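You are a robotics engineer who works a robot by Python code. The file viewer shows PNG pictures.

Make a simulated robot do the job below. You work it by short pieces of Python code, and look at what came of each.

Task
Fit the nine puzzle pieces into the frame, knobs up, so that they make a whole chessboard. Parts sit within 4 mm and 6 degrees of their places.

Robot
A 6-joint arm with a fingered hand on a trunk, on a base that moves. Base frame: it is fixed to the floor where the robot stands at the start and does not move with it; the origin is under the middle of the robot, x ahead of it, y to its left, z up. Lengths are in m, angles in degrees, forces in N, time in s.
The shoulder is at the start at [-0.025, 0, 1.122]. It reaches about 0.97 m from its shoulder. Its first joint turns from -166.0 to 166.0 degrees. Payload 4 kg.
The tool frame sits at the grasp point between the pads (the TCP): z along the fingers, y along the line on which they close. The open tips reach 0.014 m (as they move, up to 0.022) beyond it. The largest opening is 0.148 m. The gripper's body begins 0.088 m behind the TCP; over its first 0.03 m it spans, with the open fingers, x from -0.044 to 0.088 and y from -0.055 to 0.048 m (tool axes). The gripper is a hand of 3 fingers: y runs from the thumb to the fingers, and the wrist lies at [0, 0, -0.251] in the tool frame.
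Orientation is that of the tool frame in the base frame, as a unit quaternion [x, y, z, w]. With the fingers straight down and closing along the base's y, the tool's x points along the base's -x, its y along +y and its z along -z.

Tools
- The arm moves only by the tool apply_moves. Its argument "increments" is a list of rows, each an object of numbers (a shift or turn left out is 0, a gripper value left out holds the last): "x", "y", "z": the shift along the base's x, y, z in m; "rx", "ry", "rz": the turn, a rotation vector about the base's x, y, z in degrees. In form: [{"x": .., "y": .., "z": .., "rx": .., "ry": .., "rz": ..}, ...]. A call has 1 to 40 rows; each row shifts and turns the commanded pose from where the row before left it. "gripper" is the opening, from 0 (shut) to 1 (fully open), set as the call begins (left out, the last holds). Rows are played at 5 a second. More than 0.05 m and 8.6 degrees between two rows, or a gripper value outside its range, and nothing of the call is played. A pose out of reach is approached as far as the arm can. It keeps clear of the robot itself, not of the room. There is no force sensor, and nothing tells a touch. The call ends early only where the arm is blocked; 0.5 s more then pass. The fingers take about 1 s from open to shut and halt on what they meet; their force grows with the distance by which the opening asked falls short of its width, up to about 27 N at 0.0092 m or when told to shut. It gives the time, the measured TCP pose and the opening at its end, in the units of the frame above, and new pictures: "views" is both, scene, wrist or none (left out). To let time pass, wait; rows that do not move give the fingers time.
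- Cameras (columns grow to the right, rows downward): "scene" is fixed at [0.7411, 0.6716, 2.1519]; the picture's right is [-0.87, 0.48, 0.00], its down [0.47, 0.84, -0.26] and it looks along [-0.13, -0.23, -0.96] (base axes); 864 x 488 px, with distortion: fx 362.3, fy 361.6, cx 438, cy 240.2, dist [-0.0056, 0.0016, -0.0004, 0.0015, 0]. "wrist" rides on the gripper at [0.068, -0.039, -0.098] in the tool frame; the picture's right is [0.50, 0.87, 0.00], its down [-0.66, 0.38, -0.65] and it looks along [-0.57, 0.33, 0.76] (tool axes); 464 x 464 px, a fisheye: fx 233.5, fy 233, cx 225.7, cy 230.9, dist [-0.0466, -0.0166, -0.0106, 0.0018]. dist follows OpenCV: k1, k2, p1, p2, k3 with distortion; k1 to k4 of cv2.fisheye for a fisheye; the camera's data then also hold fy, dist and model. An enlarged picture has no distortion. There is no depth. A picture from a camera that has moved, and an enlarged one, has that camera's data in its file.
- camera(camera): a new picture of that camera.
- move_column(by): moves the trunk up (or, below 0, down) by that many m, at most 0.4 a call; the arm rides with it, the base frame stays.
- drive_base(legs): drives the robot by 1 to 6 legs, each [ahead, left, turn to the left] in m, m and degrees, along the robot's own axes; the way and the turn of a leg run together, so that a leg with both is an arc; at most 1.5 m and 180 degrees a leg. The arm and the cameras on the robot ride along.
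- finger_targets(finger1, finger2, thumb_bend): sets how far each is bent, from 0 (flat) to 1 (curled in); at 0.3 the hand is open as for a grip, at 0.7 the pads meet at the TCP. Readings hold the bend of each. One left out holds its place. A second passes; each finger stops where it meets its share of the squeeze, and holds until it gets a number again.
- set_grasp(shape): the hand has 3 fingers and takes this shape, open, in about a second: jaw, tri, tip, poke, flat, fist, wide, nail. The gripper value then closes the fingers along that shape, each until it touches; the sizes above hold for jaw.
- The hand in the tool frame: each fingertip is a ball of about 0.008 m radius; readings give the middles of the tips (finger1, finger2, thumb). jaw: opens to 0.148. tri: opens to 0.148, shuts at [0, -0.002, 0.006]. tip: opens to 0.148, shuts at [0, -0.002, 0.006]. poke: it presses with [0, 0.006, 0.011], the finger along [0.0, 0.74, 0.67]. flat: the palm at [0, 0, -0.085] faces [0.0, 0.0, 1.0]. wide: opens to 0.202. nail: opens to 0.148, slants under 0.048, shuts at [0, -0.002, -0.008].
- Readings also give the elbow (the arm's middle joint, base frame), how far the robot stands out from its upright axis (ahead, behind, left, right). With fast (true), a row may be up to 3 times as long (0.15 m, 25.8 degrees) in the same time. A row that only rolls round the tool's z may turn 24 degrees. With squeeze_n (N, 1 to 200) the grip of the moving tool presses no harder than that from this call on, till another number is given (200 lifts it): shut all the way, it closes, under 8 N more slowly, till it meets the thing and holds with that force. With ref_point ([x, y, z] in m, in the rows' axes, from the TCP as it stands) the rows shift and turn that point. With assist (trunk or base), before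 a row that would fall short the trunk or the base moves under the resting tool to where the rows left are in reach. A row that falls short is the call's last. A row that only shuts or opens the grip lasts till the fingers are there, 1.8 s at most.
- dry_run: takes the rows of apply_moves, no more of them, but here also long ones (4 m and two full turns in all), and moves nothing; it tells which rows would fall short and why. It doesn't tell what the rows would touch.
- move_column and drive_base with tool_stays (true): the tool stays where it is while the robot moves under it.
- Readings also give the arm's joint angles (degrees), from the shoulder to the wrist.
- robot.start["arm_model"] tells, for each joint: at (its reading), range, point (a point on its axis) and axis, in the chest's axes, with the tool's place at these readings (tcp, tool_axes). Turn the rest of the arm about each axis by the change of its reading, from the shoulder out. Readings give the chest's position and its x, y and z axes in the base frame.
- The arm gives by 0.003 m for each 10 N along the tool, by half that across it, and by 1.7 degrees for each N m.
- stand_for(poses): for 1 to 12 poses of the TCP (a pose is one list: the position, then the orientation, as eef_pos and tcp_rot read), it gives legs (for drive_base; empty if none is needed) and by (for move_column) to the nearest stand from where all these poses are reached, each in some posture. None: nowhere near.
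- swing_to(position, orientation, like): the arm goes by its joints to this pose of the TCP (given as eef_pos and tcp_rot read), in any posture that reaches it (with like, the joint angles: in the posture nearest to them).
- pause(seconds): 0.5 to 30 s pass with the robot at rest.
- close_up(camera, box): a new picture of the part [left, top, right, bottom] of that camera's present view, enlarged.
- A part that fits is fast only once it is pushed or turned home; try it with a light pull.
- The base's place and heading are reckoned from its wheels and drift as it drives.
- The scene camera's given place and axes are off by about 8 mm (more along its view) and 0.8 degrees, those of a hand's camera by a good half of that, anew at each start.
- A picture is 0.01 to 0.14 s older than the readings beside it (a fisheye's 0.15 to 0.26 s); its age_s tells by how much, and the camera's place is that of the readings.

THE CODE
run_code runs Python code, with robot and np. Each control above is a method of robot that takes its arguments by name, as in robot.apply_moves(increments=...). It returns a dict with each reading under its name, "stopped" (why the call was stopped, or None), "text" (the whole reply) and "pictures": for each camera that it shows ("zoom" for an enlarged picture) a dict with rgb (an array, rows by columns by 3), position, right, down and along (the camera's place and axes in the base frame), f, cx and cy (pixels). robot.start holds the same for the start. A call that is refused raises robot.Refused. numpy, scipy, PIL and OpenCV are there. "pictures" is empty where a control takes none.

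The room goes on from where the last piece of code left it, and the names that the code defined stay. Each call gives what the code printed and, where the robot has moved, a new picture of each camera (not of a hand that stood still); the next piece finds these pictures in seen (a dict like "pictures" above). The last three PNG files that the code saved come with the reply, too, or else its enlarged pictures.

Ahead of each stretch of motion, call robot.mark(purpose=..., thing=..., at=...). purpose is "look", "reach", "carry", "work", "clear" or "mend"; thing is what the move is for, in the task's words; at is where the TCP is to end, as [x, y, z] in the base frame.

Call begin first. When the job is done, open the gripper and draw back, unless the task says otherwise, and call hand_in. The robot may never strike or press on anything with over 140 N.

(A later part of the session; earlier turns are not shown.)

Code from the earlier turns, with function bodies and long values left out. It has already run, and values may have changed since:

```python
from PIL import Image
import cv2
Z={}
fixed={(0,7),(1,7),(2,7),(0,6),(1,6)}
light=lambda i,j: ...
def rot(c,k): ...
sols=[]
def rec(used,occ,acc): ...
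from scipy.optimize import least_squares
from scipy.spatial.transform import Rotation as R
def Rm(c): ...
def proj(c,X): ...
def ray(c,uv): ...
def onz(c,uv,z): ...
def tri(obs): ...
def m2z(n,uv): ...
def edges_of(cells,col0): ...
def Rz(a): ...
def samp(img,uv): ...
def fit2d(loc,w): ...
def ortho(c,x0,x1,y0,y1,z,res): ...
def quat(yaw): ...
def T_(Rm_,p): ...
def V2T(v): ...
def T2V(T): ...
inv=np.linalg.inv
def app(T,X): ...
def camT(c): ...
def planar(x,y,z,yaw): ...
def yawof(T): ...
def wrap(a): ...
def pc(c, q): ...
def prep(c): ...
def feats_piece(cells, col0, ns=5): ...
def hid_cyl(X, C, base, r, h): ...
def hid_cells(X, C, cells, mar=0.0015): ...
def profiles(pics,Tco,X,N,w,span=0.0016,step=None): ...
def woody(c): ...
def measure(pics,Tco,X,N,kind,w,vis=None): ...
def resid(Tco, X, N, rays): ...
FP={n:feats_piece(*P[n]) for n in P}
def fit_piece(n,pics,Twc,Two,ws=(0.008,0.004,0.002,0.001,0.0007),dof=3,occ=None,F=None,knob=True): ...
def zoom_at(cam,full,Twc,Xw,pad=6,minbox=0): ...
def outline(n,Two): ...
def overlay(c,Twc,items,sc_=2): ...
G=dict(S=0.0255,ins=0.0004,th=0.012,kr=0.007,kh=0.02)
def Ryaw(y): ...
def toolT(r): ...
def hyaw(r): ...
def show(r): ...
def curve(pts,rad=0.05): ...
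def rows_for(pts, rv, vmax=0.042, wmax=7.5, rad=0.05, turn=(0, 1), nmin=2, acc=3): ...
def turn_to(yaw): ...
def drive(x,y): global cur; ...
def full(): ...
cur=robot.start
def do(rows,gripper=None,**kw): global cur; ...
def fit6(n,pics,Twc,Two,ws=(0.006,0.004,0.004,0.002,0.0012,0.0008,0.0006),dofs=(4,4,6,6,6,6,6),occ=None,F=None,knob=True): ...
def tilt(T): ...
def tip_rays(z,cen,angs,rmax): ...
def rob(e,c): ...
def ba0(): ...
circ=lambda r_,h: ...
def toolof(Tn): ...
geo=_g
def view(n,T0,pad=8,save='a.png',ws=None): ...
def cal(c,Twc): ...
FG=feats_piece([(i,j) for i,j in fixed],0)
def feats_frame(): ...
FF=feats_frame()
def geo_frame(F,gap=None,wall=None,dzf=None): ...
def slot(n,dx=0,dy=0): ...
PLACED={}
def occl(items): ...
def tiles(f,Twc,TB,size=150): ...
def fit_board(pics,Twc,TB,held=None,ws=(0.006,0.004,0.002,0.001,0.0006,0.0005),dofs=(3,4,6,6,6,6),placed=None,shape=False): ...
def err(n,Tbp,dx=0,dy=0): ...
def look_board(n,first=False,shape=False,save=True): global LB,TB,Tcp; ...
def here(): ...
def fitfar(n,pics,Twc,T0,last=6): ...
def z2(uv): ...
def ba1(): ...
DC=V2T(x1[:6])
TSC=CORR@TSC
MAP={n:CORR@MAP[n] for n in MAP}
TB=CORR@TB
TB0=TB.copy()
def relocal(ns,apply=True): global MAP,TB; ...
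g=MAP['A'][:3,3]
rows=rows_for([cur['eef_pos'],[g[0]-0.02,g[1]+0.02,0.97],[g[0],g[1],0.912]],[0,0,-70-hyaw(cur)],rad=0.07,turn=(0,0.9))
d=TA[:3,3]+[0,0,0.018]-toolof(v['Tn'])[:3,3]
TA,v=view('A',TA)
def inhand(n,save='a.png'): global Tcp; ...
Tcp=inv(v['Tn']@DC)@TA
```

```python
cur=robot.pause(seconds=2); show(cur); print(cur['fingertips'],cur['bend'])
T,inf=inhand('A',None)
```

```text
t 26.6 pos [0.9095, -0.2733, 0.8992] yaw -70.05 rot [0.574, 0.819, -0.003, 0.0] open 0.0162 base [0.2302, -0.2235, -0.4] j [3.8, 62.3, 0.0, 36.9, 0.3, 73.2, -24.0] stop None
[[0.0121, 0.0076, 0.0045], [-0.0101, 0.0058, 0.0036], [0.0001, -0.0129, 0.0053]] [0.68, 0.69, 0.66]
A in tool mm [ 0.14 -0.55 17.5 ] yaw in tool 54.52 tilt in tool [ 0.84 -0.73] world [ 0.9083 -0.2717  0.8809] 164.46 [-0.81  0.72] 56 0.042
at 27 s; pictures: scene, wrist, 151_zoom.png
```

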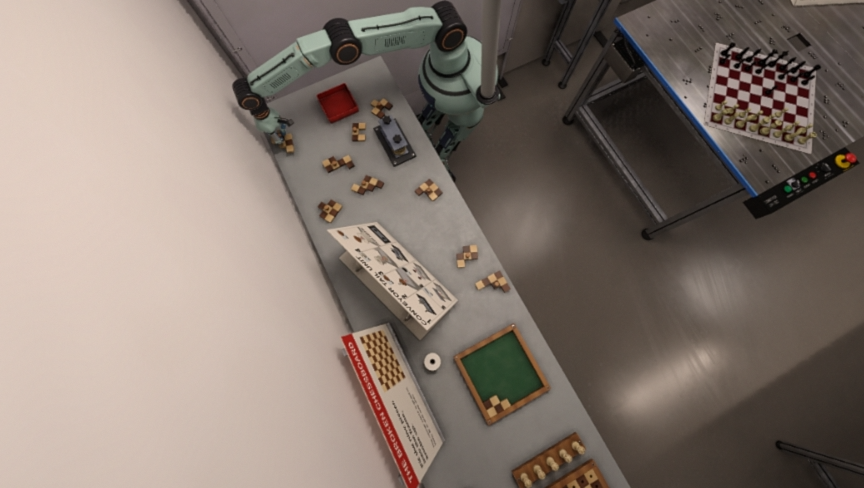

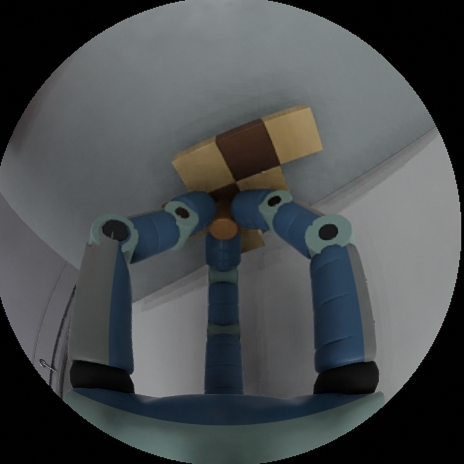

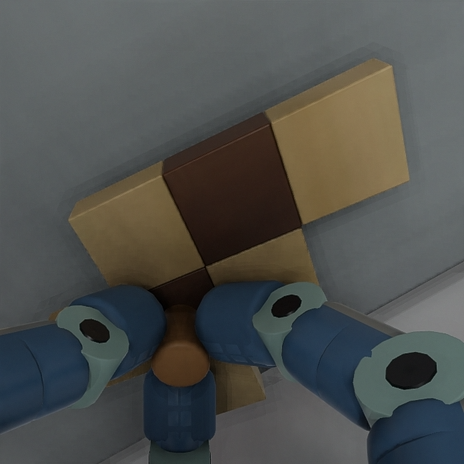

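```python
import time
for i in range(5):
    T,inf=inhand('A',None); r=robot.camera(camera='wrist'); print(r['taken'],r['pictures']['wrist']['age_s'])
    time.sleep(0.3)
```

```text
A in tool mm [ 0.13 -0.53 17.54] yaw in tool 54.53 tilt in tool [ 0.83 -0.71] world [ 0.9084 -0.2717  0.8808] 164.47 [-0.78  0.71] 58 0.051
 0.164
A in tool mm [ 0.13 -0.54 17.53] yaw in tool 54.53 tilt in tool [ 0.82 -0.72] world [ 0.9084 -0.2717  0.8809] 164.47 [-0.79  0.71] 57 0.046
 0.164
A in tool mm [ 0.13 -0.54 17.54] yaw in tool 54.53 tilt in tool [ 0.8  -0.75] world [ 0.9083 -0.2717  0.8808] 164.48 [-0.8   0.68] 55 0.041
 0.164
A in tool mm [ 0.13 -0.54 17.54] yaw in tool 54.53 tilt in tool [ 0.8  -0.75] world [ 0.9084 -0.2717  0.8808] 164.48 [-0.81  0.67] 55 0.04
 0.164
A in tool mm [ 0.13 -0.54 17.53] yaw in tool 54.52 tilt in tool [ 0.82 -0.72] world [ 0.9084 -0.2717  0.8808] 164.47 [-0.79  0.7 ] 57 0.044
 0.164
at 27 s; pictures: 160_zoom.png, 163_zoom.png, 166_zoom.png
```

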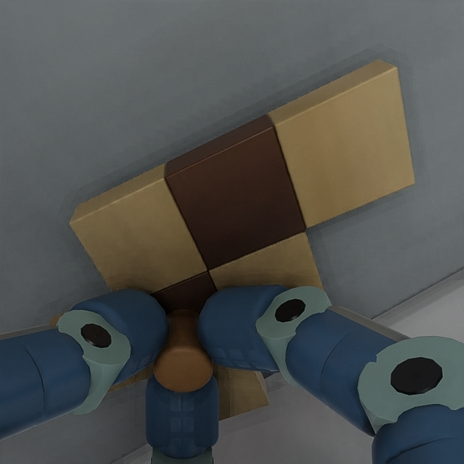

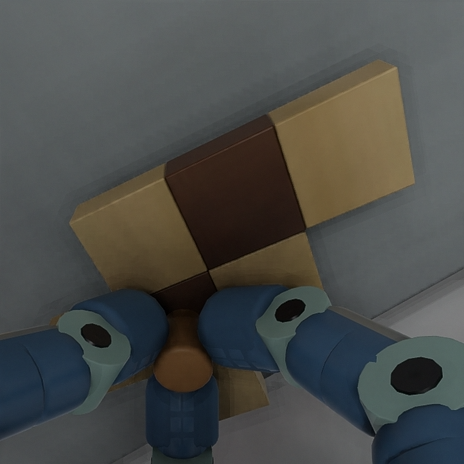

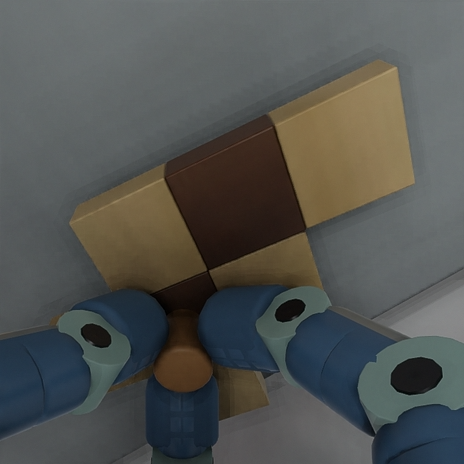

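```python
tgt=TB@slot('A'); p0=np.array(cur['eef_pos']); dy=wrap(yawof(tgt)-yawof(T))
rows=rows_for([p0,p0+[-0.01,0.005,0.05],[0.72,-0.10,0.995],[0.59,0.075,0.995]],[0,0,dy],vmax=0.032,wmax=6,rad=0.06,turn=(0.08,1),acc=4)
print(len(rows),dy,robot.dry_run(increments=rows)['text'])
do(rows); print(cur['fingertips'],cur['bend'])
T,inf=inhand('A')
```

```text
24 103.87232315346012 every row is in reach
fingertips at the last pose, as now bent (base frame): [[0.577, 0.075, 0.992], [0.596, 0.086, 0.992], [0.598, 0.065, 0.991]]
t 31.8 pos [0.5899, 0.0744, 0.9946] yaw 33.72 rot [-0.29, 0.957, -0.001, 0.0] open 0.0162 base [0.2302, -0.2235, -0.4] j [-39.5, 20.2, 0.0, 104.2, -6.5, 49.9, -80.5] stop None
[[0.0108, 0.0075, 0.0035], [-0.0116, 0.0053, 0.0035], [0.0001, -0.0131, 0.0029]] [0.68, 0.68, 0.66]
A in tool mm [-0.22 -0.3  17.37] yaw in tool 48.65 tilt in tool [-0.73 -0.85] world [0.5893 0.0749 0.977 ] -97.62 [ 1.15 -0.21] 55 0.058
at 32 s; pictures: scene, wrist, a.png
```

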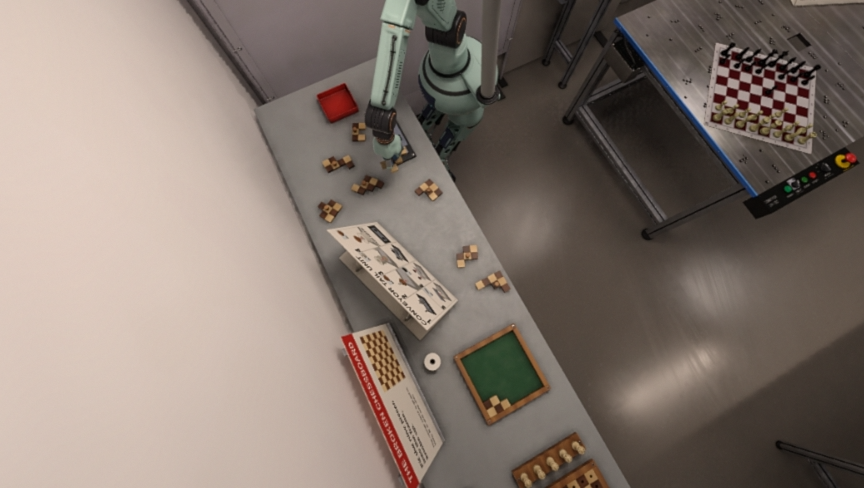

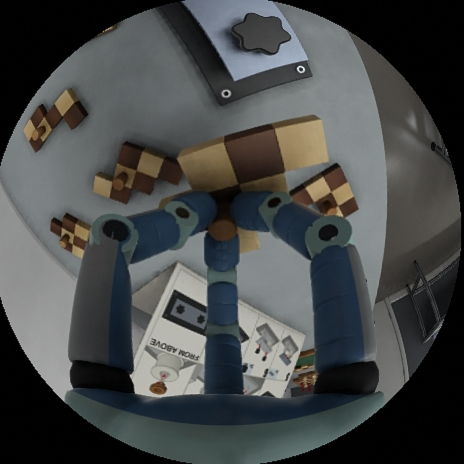

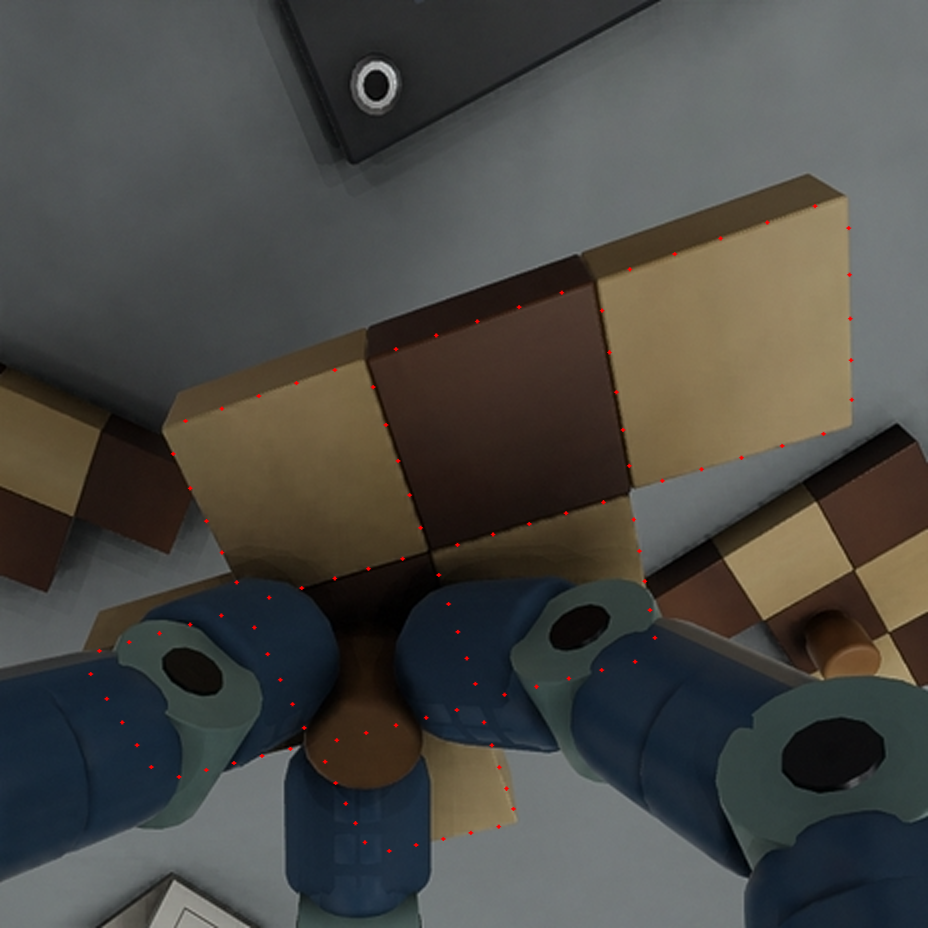

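```python
drive(0.20,0.53); print(cur['fingertips'],cur['bend'])
T,inf=inhand('A',None)
LB=look_board('A',first=True,shape=True)
```

```text
t 38.8 pos [0.5443, 0.8054, 0.9962] yaw 34.33 rot [-0.295, 0.955, 0.0, -0.001] open 0.0161 base [0.1874, 0.5033, 0.3] j [-39.6, 20.1, 0.0, 104.2, -6.5, 50.0, -80.4] stop None
[[0.0118, 0.0062, 0.0054], [-0.0097, 0.0064, 0.0038], [0.0001, -0.0131, 0.0029]] [0.68, 0.69, 0.66]
A in tool mm [ 0.17 -0.45 17.39] yaw in tool 53.25 tilt in tool [ 1.34 -0.19] world [0.5439 0.8046 0.9768] -92.41 [-0.93 -0.79] 56 0.033
shape [ 0.1225 15.5453  0.1605] [0.3369 0.0644 0.2596]
board [0.6045 0.8786 0.8649] yaw 178.10 [-0.09  0.08] {'fr': 120, 'gl': 44} 0.026 sd [0.04 0.03 0.01 0.06 0.02 0.03] tool [0.5438 0.8051 0.9942]
HELD A: dX 70.92 dY 11.02 dZ 111.95 mm, dyaw -0.50, tilt [0.83 0.89] 54 0.034 in tool [ 0.16 -0.4  17.36] yaw in tool 53.25
at 39 s; pictures: scene, wrist, a.png
```

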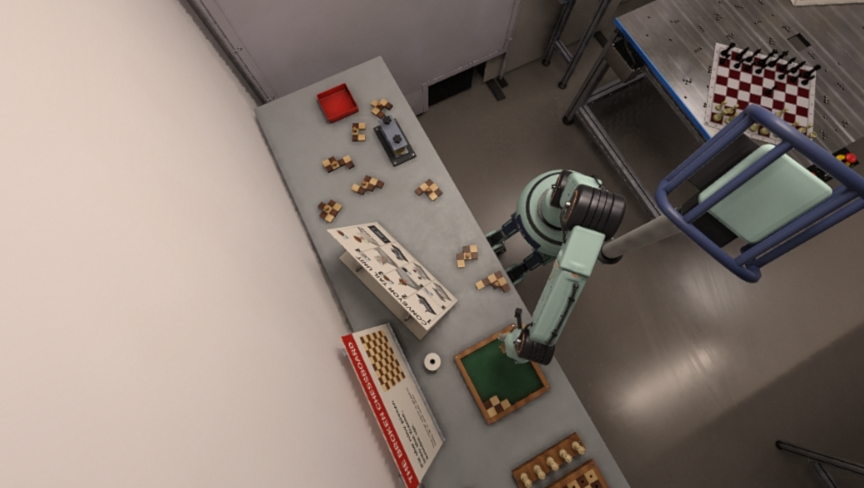

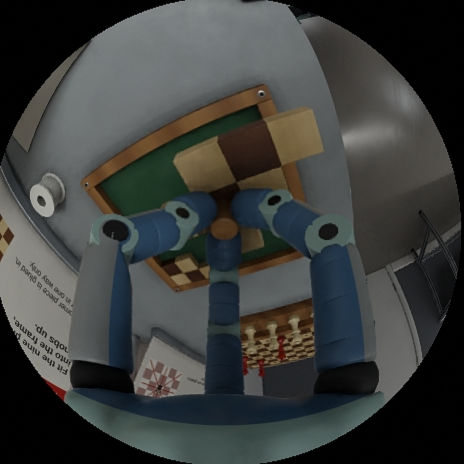

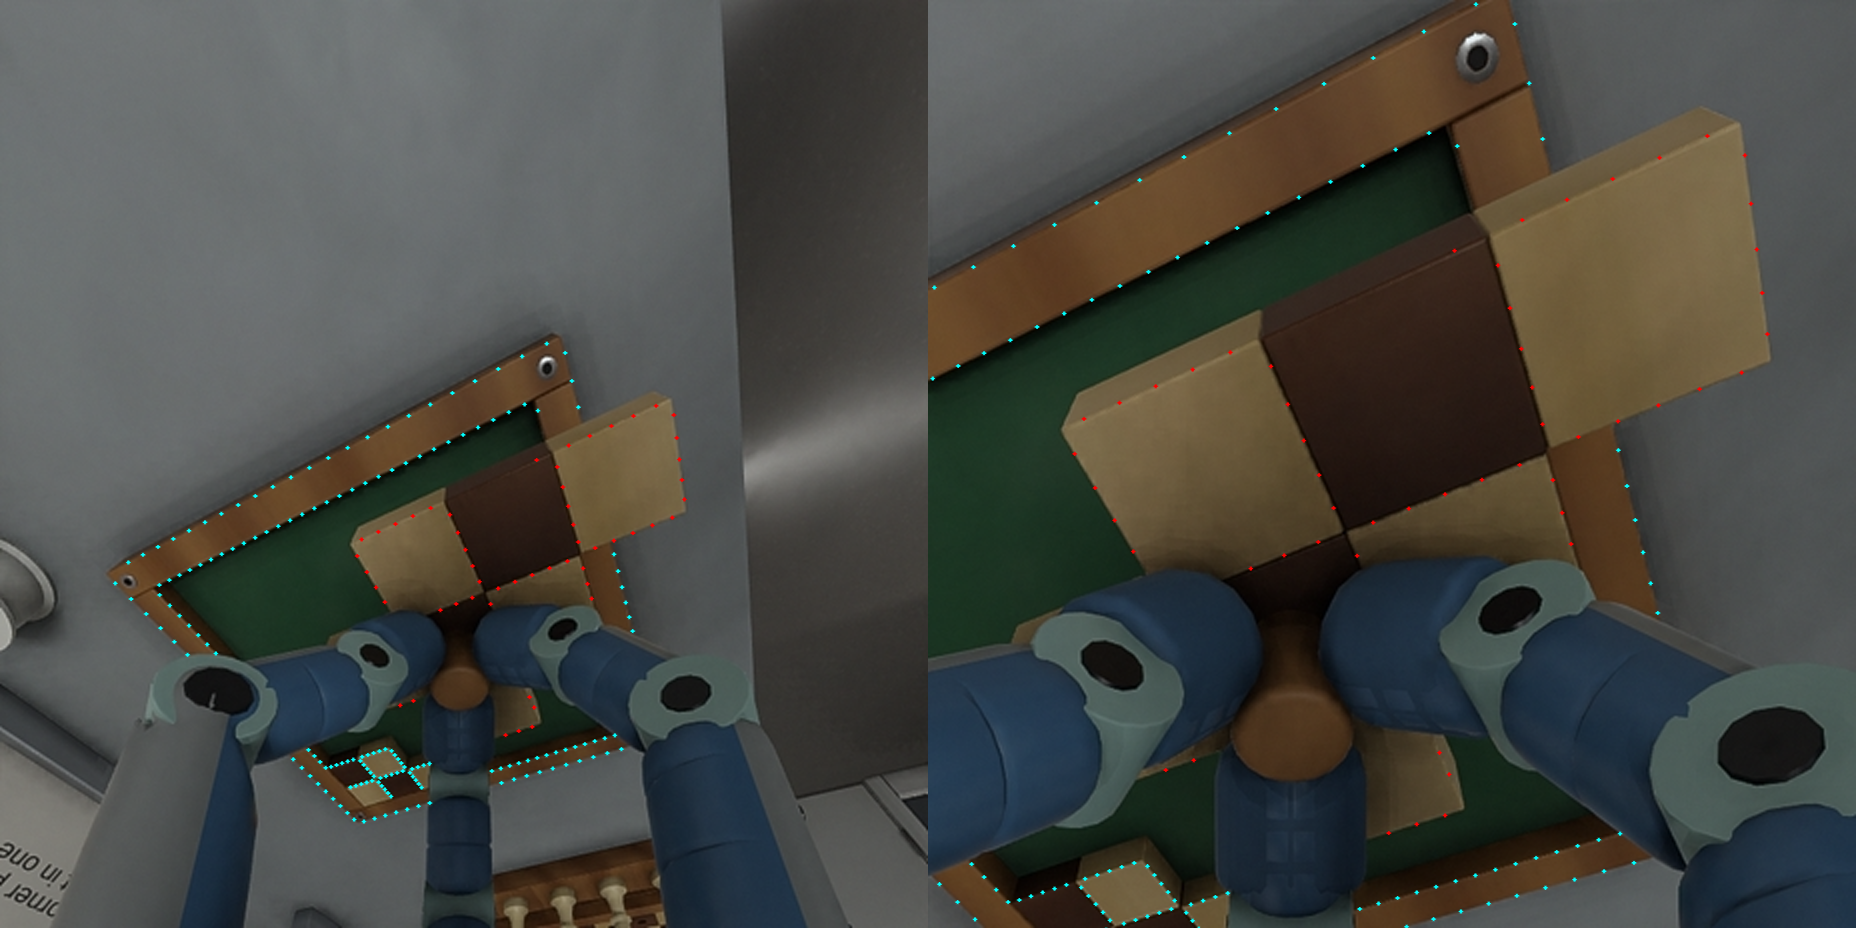

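```python
def plan_to(n,dz,dx=0,dy=0,dyaw=0,level=1.0):
    # shift and turn of the TCP that take the held piece to its place, dz above it (board axes dx, dy)
    Tp=LB['Tp']; Tt=toolof(LB['Tn']); want=LB['TB']@planar(0,0,dz,0)@slot(n,dx,dy)@planar(0,0,0,np.radians(dyaw))
    rv=R.from_matrix(want[:3,:3]@Tp[:3,:3].T).as_rotvec(); rv[:2]*=level
    Rr=R.from_rotvec(rv).as_matrix(); d=want[:3,3]+Rr@(Tt[:3,3]-Tp[:3,3])-Tt[:3,3]
    return d,np.degrees(rv)
d,rv=plan_to('A',0.017,0,-0.003,level=0); print(d,rv)
do(rows_for([np.zeros(3),d*[1,1,0.6],d],rv,vmax=0.024,rad=0.04)); print(cur['fingertips'],cur['bend'])
LB=look_board('A',shape=True)
```

```text
[ 0.0715  0.0115 -0.0948] [-0.      0.      0.5084]
t 40.8 pos [0.6166, 0.8169, 0.9012] yaw 34.91 rot [-0.3, 0.954, -0.001, -0.004] open 0.0157 base [0.1874, 0.5035, 0.3] j [-34.8, 36.4, 0.0, 92.5, -6.2, 45.3, -85.5] stop None
[[0.0125, 0.0072, 0.0046], [-0.0109, 0.0055, 0.004], [0.0001, -0.0131, 0.0029]] [0.68, 0.69, 0.66]
shape [-0.5982 15.3964  0.4629] [0.3237 0.0538 0.1763]
board [0.6048 0.8792 0.8646] yaw 178.02 [-0.16  0.08] {'fr': 162, 'gl': 23} 0.049 sd [0.04 0.02 0.01 0.02 0.01 0.03] tool [0.6158 0.8172 0.9001]
HELD A: dX -0.28 dY -2.98 dZ 18.01 mm, dyaw -0.97, tilt [0.25 0.5 ] 59 0.042 in tool [ 0.04 -0.33 17.41] yaw in tool 52.24
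at 41 s; pictures: scene, wrist, a.png
```

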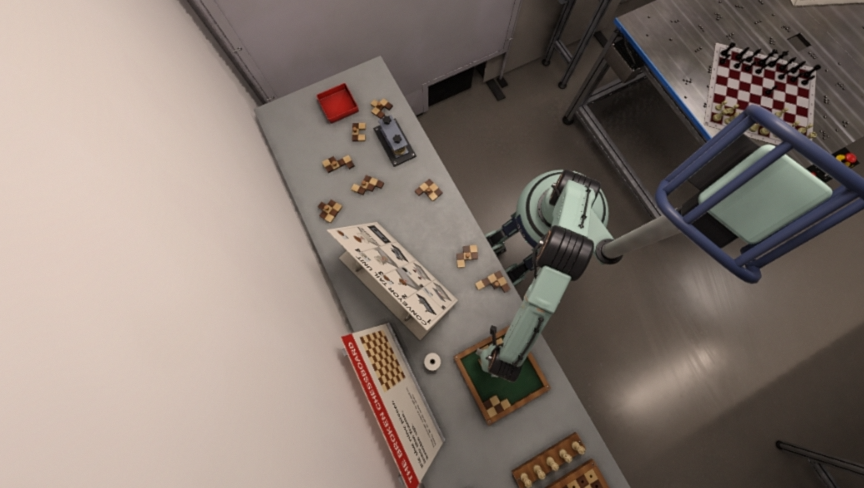

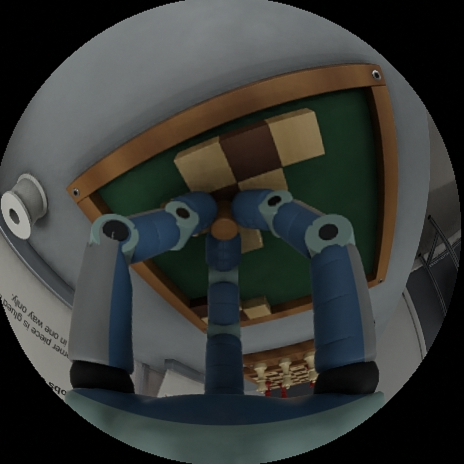

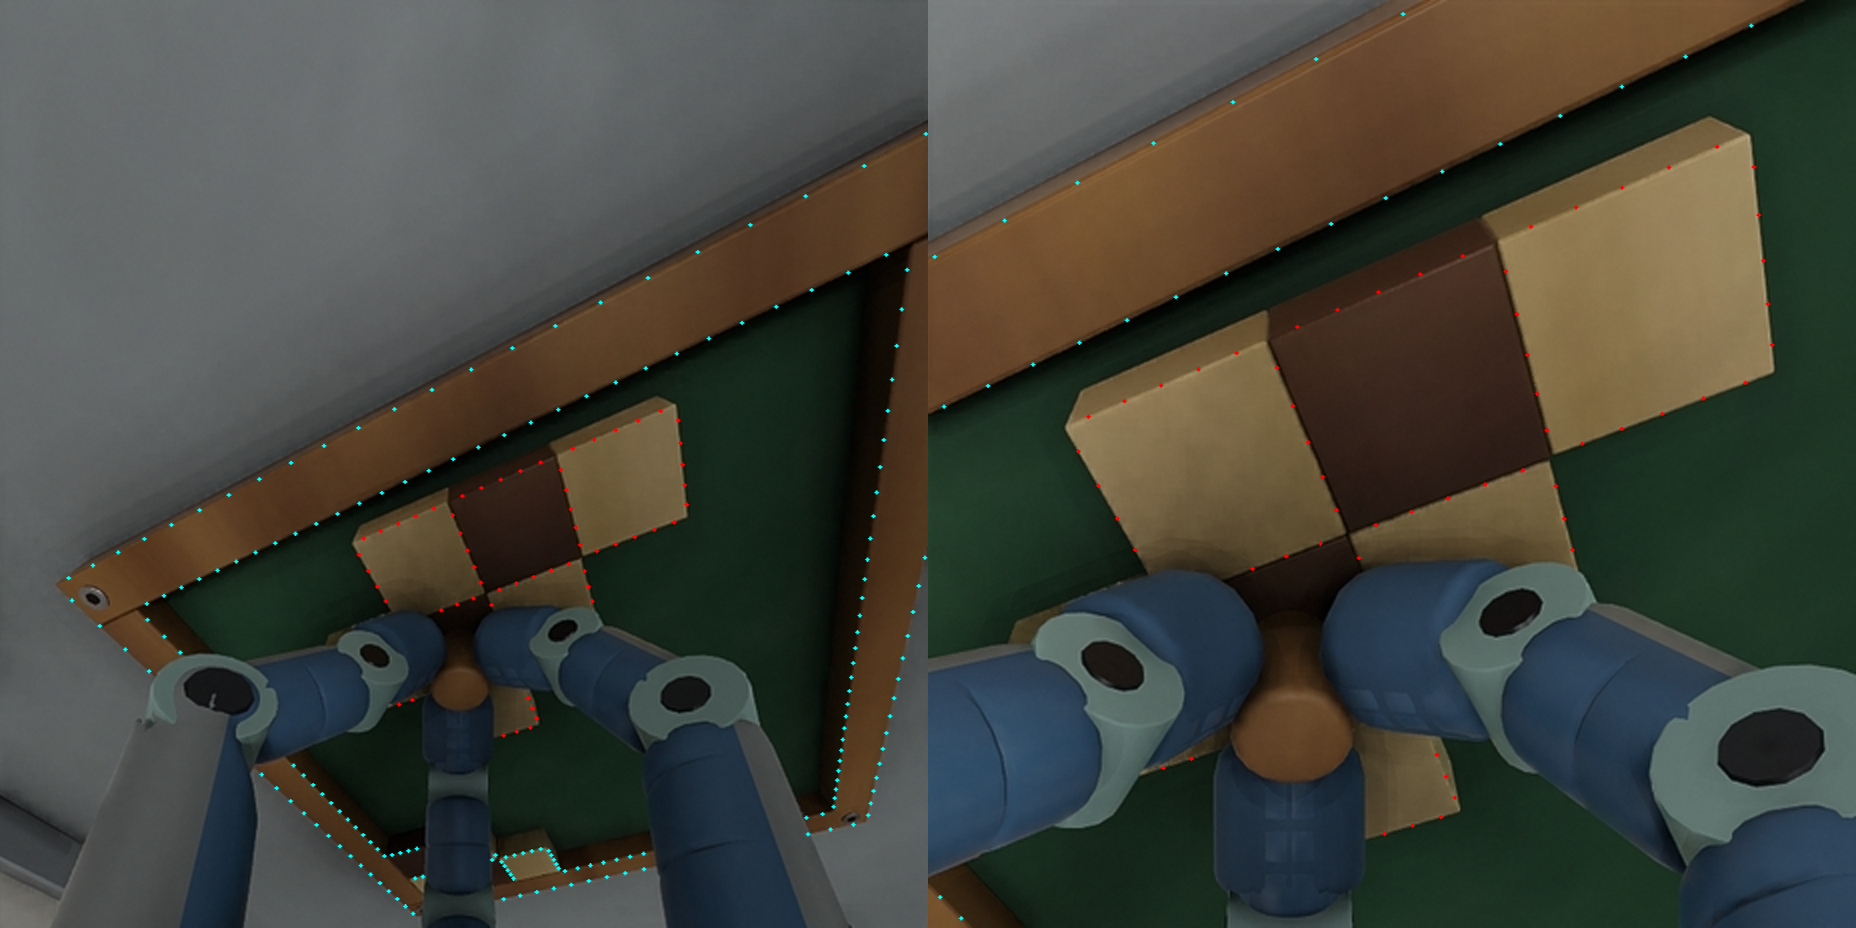

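```python
d,rv=plan_to('A',0.002,0,-0.0012,level=0); print(d,rv)
do(rows_for([np.zeros(3),d],rv,vmax=0.006,acc=2,turn=(0,0.5))); print(cur['fingertips'],cur['bend'])
LB=look_board('A',shape=True)
```

```text
[-0.0003 -0.0018 -0.016 ] [-0.      0.      0.9692]
t 42.0 pos [0.616, 0.8169, 0.8852] yaw 35.75 rot [-0.307, 0.952, -0.001, -0.004] open 0.0157 base [0.1874, 0.5035, 0.3] j [-34.6, 37.9, 0.0, 92.9, -6.4, 43.4, -86.2] stop None
[[0.0125, 0.0072, 0.0046], [-0.0109, 0.0055, 0.004], [0.0001, -0.0131, 0.0029]] [0.68, 0.69, 0.66]
shape [-1.0133 15.3265  0.5459] [0.3318 0.0536 0.1584]
board [0.6058 0.8803 0.866 ] yaw 177.99 [-0.2  0. ] {'fr': 162, 'gl': 22} 0.049 sd [0.05 0.02 0.01 0.02 0.01 0.03] tool [0.6161 0.8172 0.8854]
HELD A: dX 0.40 dY -1.89 dZ 1.95 mm, dyaw -0.22, tilt [0.24 0.49] 59 0.045 in tool [ 0.03 -0.32 17.42] yaw in tool 52.18
at 42 s; pictures: scene, wrist, a.png
```

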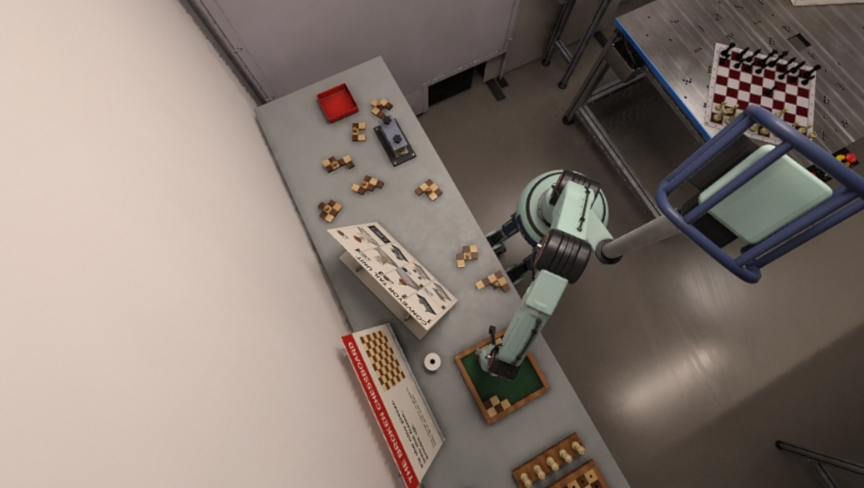

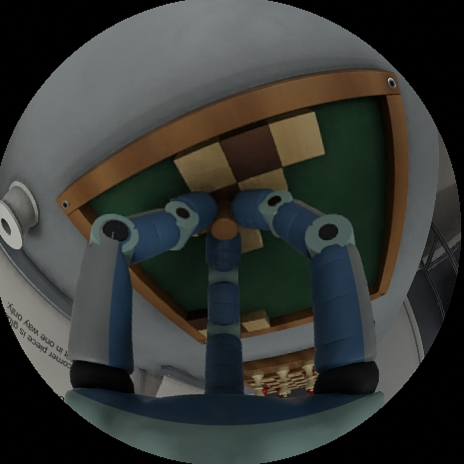

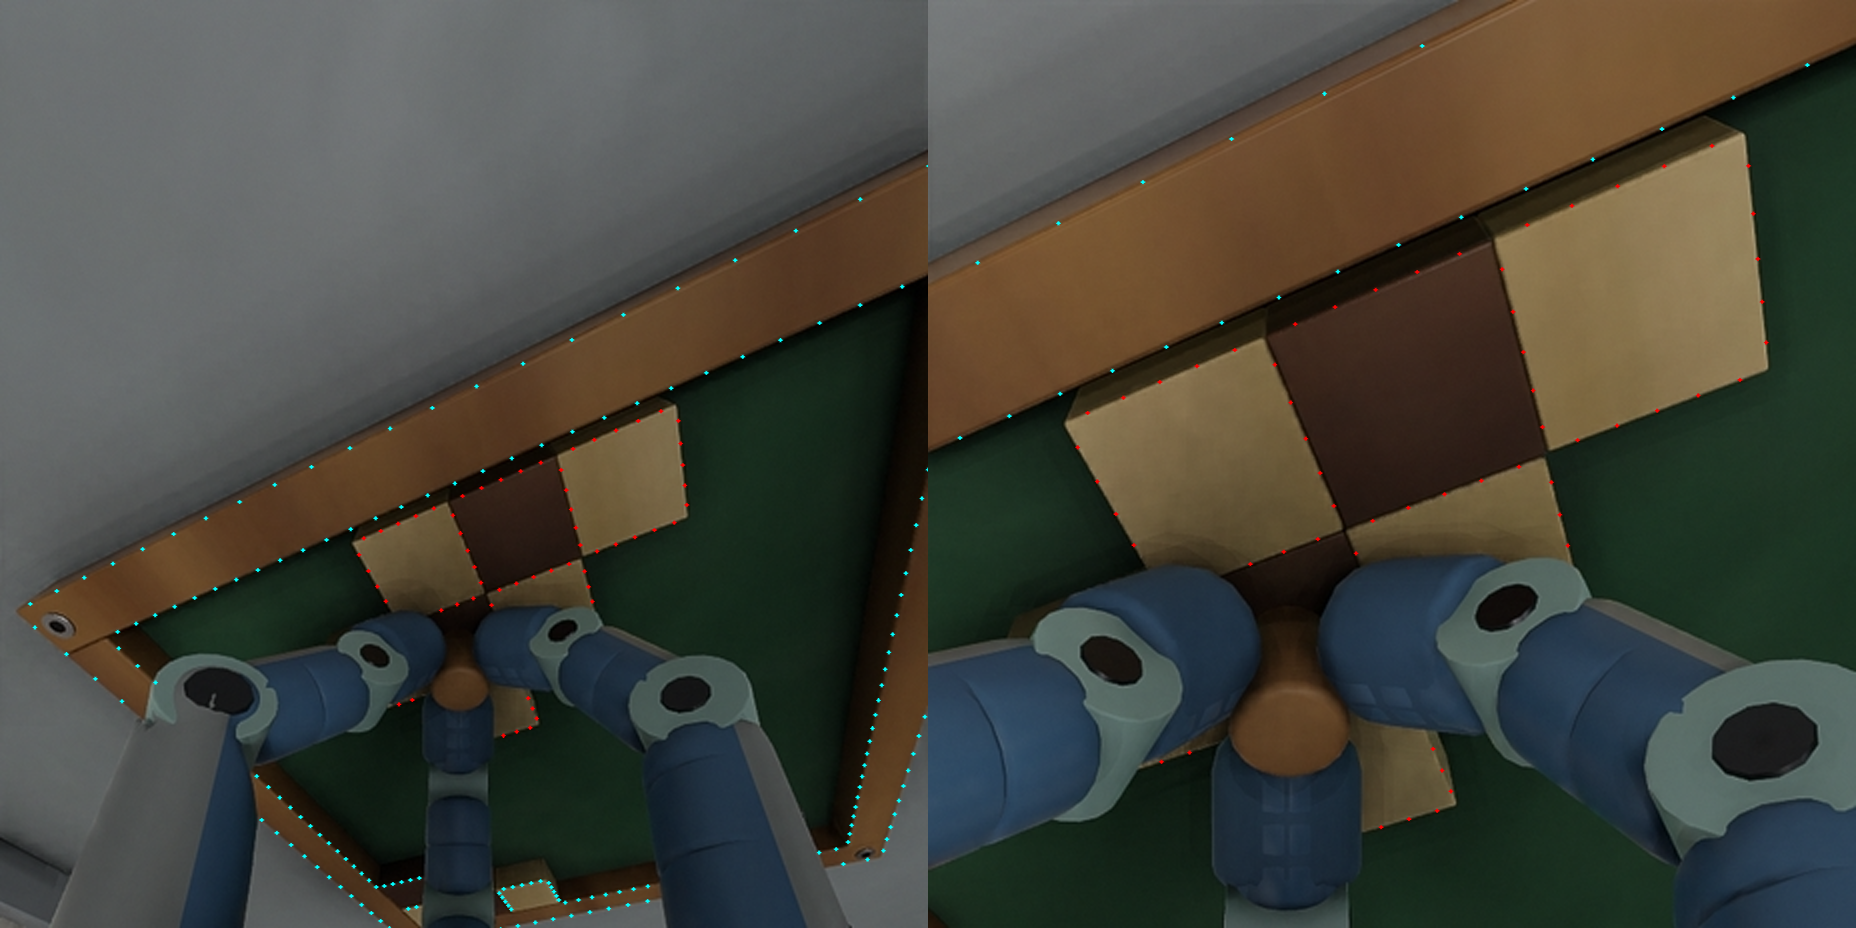

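```python
def frame_eff(F,C,gap,wall,rb,dzf=0.,near=45):
    off=np.where(F[:,4]==3,-gap,gap+wall); N=np.c_[F[:,2:4],np.zeros(len(F))]
    X=np.c_[F[:,:2]*G['S']+F[:,2:4]*off[:,None],np.full(len(F),dzf)]
    a=((C-X)*N).sum(1); h=C[2]-X[:,2]; sil=a<0.0
    ang=np.where(sil,np.arctan2(-a,h),np.radians(near))     # rise of the surface normal at the edge that is seen
    return X+N*(rb*(np.cos(ang)-1))[:,None]+np.outer(rb*(np.sin(ang)-1),[0,0,1]),N,sil
obsw={o[0]:o for o in LB['bi']['obs']}
Tco=inv(TSC)@TB0; X,N=geo_frame(FF); i1,r1=measure([Z['frame'],Z['fc'],Z['fd']],Tco,X,N,FF[:,4],0.001); X,N=geo(FG); i2,r2=measure([Z['frame'],Z['fc'],Z['fd']],Tco,X,N,FG[:,4],0.001,FG[:,4]==0)
sets=[(inv(LB['Twc'])@LB['TB'],obsw['fr'][1],obsw['fr'][3],obsw['gl'][1],obsw['gl'][3],1),(Tco,FF[i1],r1,FG[i2],r2,0.4)]
def f(u,det=False):
    out=[]
    for k,(T0,F,rf,Fg,rg,wt) in enumerate(sets):
        T=T0@V2T(u[4+6*k:10+6*k]); X,N,sil=frame_eff(F,inv(T)[:3,3],*u[:4]); e=resid(T,X,N,rf)
        if det:
            for kk in (3,4):
                for nn in((1,0),(-1,0),(0,1),(0,-1)):
                    m=(F[:,4]==kk)&(F[:,2]==nn[0])&(F[:,3]==nn[1])
                    if m.any(): print(k,kk,nn,m.sum(),'sil' if sil[m].all() else 'near',np.median(e[m]).round(3),np.std(e[m]).round(3))
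        out+= [rob(e,0.1)*np.where(sil,1,0.3)*wt,rob(resid(T,*geo(Fg),rg),0.1)*wt]
    out.append(u[13:15]*100); out.append([u[3]*300])
    return np.concatenate(out)
r=least_squares(f,np.r_[0.0003,0.016,0.0006,0,np.zeros(12)],x_scale=0.001); print(r.x[:4]*1000,np.sqrt(np.diag(inv(r.jac.T@r.jac)))[:4]*40); f(r.x,True)
print(err('A',inv(LB['TB']@V2T(r.x[4:10]))@LB['Tp']))
z=robot.close_up(camera='wrist',box=[280,70,350,140])['pictures']['zoom']; z2_=robot.close_up(camera='wrist',box=[160,115,230,185])['pictures']['zoom']
Image.fromarray(np.clip(cv2.resize(np.hstack([z['rgb'],z2_['rgb']]),None,fx=2,fy=2,interpolation=cv2.INTER_CUBIC)*1.6,0,255).astype(np.uint8)).save('a.png')
```

```text
[ 0.3096 15.9327  0.8524  0.1359] [0.0471 0.0844 0.1643 0.045 ]
0 3 (1, 0) 17 near 0.285 0.102
0 3 (-1, 0) 30 near -0.061 0.098
0 3 (0, 1) 9 near 0.08 0.091
0 3 (0, -1) 30 sil -0.001 0.034
0 4 (1, 0) 24 sil 0.003 0.024
0 4 (-1, 0) 18 sil -0.011 0.032
0 4 (0, 1) 23 near 0.053 0.201
0 4 (0, -1) 11 sil 0.025 0.058
1 3 (1, 0) 30 sil -0.031 0.309
1 3 (-1, 0) 30 near -0.092 0.095
1 3 (0, 1) 30 near 0.138 0.394
1 3 (0, -1) 30 sil 0.016 0.022
1 4 (1, 0) 24 sil 0.032 0.143
1 4 (-1, 0) 24 near 0.561 0.133
1 4 (0, 1) 24 near -0.016 0.093
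1 4 (0, -1) 24 sil -0.012 0.102
A: dX 0.72 dY -1.92 dZ 1.72 mm, dyaw -0.26, tilt [0.35 0.53]
at 42 s; pictures: a.png
```

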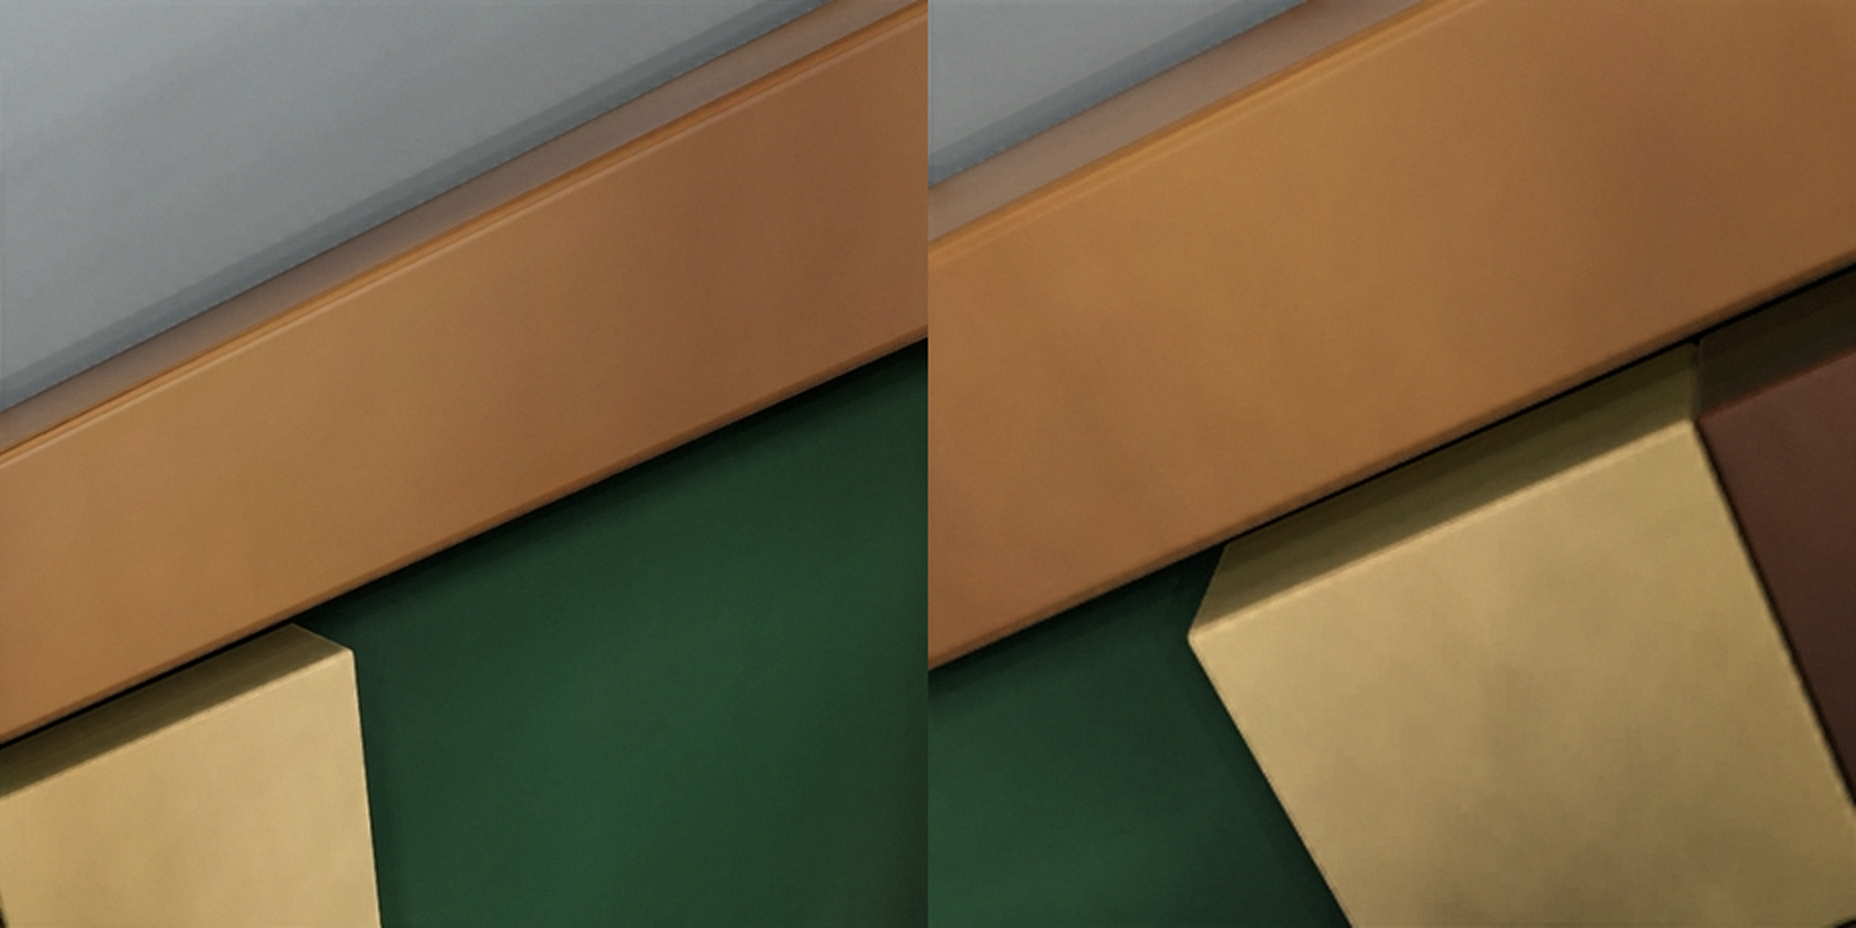

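```python
G.update(gap=0.0003,wall=0.016,rb=0.0009,dzf=0.0)
lib4=r'''
def fit_board(pics,Twc,TB,held=None,ws=(0.006,0.004,0.002,0.001,0.0006,0.0005),dofs=(3,4,6,6,6,6),placed=None,shape=False):
    placed=dict(PLACED if placed is None else placed); TB=TB.copy(); pn=list(placed)
    full_=set(fixed).union(*[p[4] for p in sols[0] if p[0] in pn])
    for w,df in zip(ws,dofs):
        occ=occl([(n,TB@placed[n],False) for n in pn]+([(held[0],held[1],True)] if held else []))
        Tcb=inv(Twc)@TB; obs=[]
        for nm,F,Tl in [('fr',FF,np.eye(4)),('gl',FG,np.eye(4))]+[(n,FP[n],placed[n]) for n in pn]:
            C=inv(Tcb@Tl)[:3,3]
            if nm=='fr': X,N,sil=frame_eff(F,C,G['gap'],G['wall'],G['rb']); wt=np.where(sil,1,0.25)
            else: X,N=geo(F); wt=np.where(F[:,4]==0,1,0.6)
            vis=~occ(app(TB@Tl,X),Twc[:3,3])
            if nm!='fr' and w>0.0008: vis&=F[:,4]==0
            if nm=='fr' and w>0.0025: vis&=sil
            # edges that face another part across a thin gap are read differently: leave those out
            Xb=app(Tl,X+N*0.006); ci=np.floor(Xb[:,0]/G['S']+4).astype(int); cj=np.floor(-Xb[:,1]/G['S']+4).astype(int)
            vis&=np.array([k in(0,4) or (0<=i<8 and 0<=j<8 and (i,j) not in full_) or (nm=='fr' and w<0.0007 and s_) for k,i,j,s_ in zip(F[:,4],ci,cj,wt==1)],bool)
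            idx,rays=measure(pics,Tcb@Tl,X,N,F[:,4],w,vis)
            obs.append((nm,F[idx],Tl,rays,X[idx],N[idx],wt[idx]))
        free=w<=0.002; c_=max(w*120,0.06)
        def parts(v):
            u=np.zeros(6); u[[0,1,5,2,3,4][:df]]=v[:df]; return V2T(u),{n:(planar(v[df+3*i],v[df+3*i+1],0,v[df+3*i+2]) if free else np.eye(4)) for i,n in enumerate(pn)}
        def f(v):
            D,dp=parts(v); out=[]
            for nm,F,Tl,rays,X,N,wt in obs:
                if not len(F): continue
                T=Tcb@D@Tl@dp.get(nm,np.eye(4)); sc_=np.maximum(np.linalg.norm(app(T,X),axis=1)/0.15,1)
                out.append(rob(resid(T,X,N,rays)/sc_,c_)*wt)
            if free: out.append((v[df:].reshape(-1,3)/[.0003,.0003,.006]).ravel()*0.05)
            return np.concatenate(out)
        r=least_squares(f,np.zeros(df+(3*len(pn) if free else 0)),x_scale=0.001); D,dp=parts(r.x); TB=TB@D
        for n in pn: placed[n]=placed[n]@dp[n]
    sd=np.sqrt(np.diag(np.linalg.pinv(r.jac.T@r.jac)))*0.07
    return TB,placed,dict(n={o[0]:len(o[1]) for o in obs},rms=round(1.48*float(np.median(abs(r.fun))),3),sd=sd[:6],obs=obs)
HIST=[]
def look_board(n,first=False,save=True,quiet=False):
    global TB,Tcp,LB
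    f=full(); Tn=camT(f); Twc=Tn@DC; pics=tiles(f,Twc,TB); held=None
    if n:
        z=zoom_at('wrist',f,Twc,outline(n,Twc@Tcp),pad=6); pics.append(z)
        Tp,inf=fit6(n,pics,Twc,Twc@Tcp,ws=(0.005,0.003,0.002,0.0012,0.0008,0.0006,0.0005),dofs=(3,4,6,6,6,6,6)); Tcp=inv(Twc)@Tp; held=(n,Tp)
    kw=dict(ws=(0.011,0.011,0.006,0.004,0.002,0.001,0.0006,0.0005),dofs=(2,3,3,4,6,6,6,6)) if first else {}
    TB,pl,bi=fit_board(pics,Twc,TB,held,**kw)
    print('board',TB[:3,3],'yaw %.2f'%yawof(TB),tilt(TB),bi['n'],bi['rms'],'sd',(bi['sd']*[1e3,1e3,57,1e3,57,57]).round(2))
    if not quiet:
        for m in pl: print('  ',err(m,pl[m]).split(', tilt')[0].replace('dZ 0.00 ',''),'(%d)'%bi['n'][m])
    if n: print('HELD',err(n,inv(TB)@Tp),inf['n'],inf['rms'],'in tool',((inv(toolof(Tn))@Tp)[:3,3]*1000).round(2),'yaw in tool %.2f'%wrap(yawof(Tp)-yawof(toolof(Tn))))
    LB=dict(f=f,Tn=Tn,Twc=Twc,pics=pics,pl=pl,TB=TB,Tp=Tp if n else None,bi=bi); HIST.append({k:LB[k] for k in('Tn','TB','Tp','pl')})
    if save:
        items=[(app(TB@o[2],o[4]),(0,255,255)) for o in bi['obs'] if len(o[1])]
        if n: items.append((outline(n,Tp)[inf['idx']],(255,0,0)))
        zz=robot.close_up(camera='wrist',box=[96,50,356,310])['pictures']['zoom']
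        Image.fromarray(np.hstack([overlay(zz,Twc,items,1.5)]+([overlay(z,Twc,items,1.5)] if n else []))).save('a.png')
    return LB
'''
exec(lib4)
LB=look_board('A',save=False)
d,rv=plan_to('A',-0.0003,0,0.0006,level=0); print(d,rv)
do([dict(x=d[0]*0.6,y=d[1]*0.6,z=d[2]*0.2,rz=rv[2]),dict(x=d[0]*0.4,y=d[1]*0.4,z=d[2]*0.4),dict(z=d[2]*0.4)])
LB=look_board('A')
```

```text
board [0.6061 0.8803 0.8664] yaw 178.04 [-0.05  0.05] {'fr': 163, 'gl': 22} 0.025 sd [0.06 0.02 0.01 0.02 0.01 0.03]
HELD A: dX 0.79 dY -1.90 dZ 1.65 mm, dyaw -0.28, tilt [0.41 0.53] 59 0.041 in tool [ 0.04 -0.34 17.38] yaw in tool 52.17
[ 0.0007 -0.0025 -0.0019] [-0.      0.      0.2819]
t 42.7 pos [0.6158, 0.8135, 0.8845] yaw 36.25 rot [-0.311, 0.95, 0.0, -0.003] open 0.0155 base [0.1874, 0.5036, 0.3] j [-34.3, 37.8, 0.0, 93.3, -6.4, 42.9, -87.0] stop None
board [0.6049 0.8796 0.8656] yaw 178.00 [0.09 0.19] {'fr': 150, 'gl': 22} 0.023 sd [0.06 0.03 0.02 0.02 0.01 0.03]
HELD A: dX 0.52 dY 0.64 dZ 0.01 mm, dyaw -0.07, tilt [ 0.14 -0.07] 58 0.033 in tool [ 0.04  0.06 17.35] yaw in tool 51.84
at 43 s; pictures: scene, wrist, a.png
```

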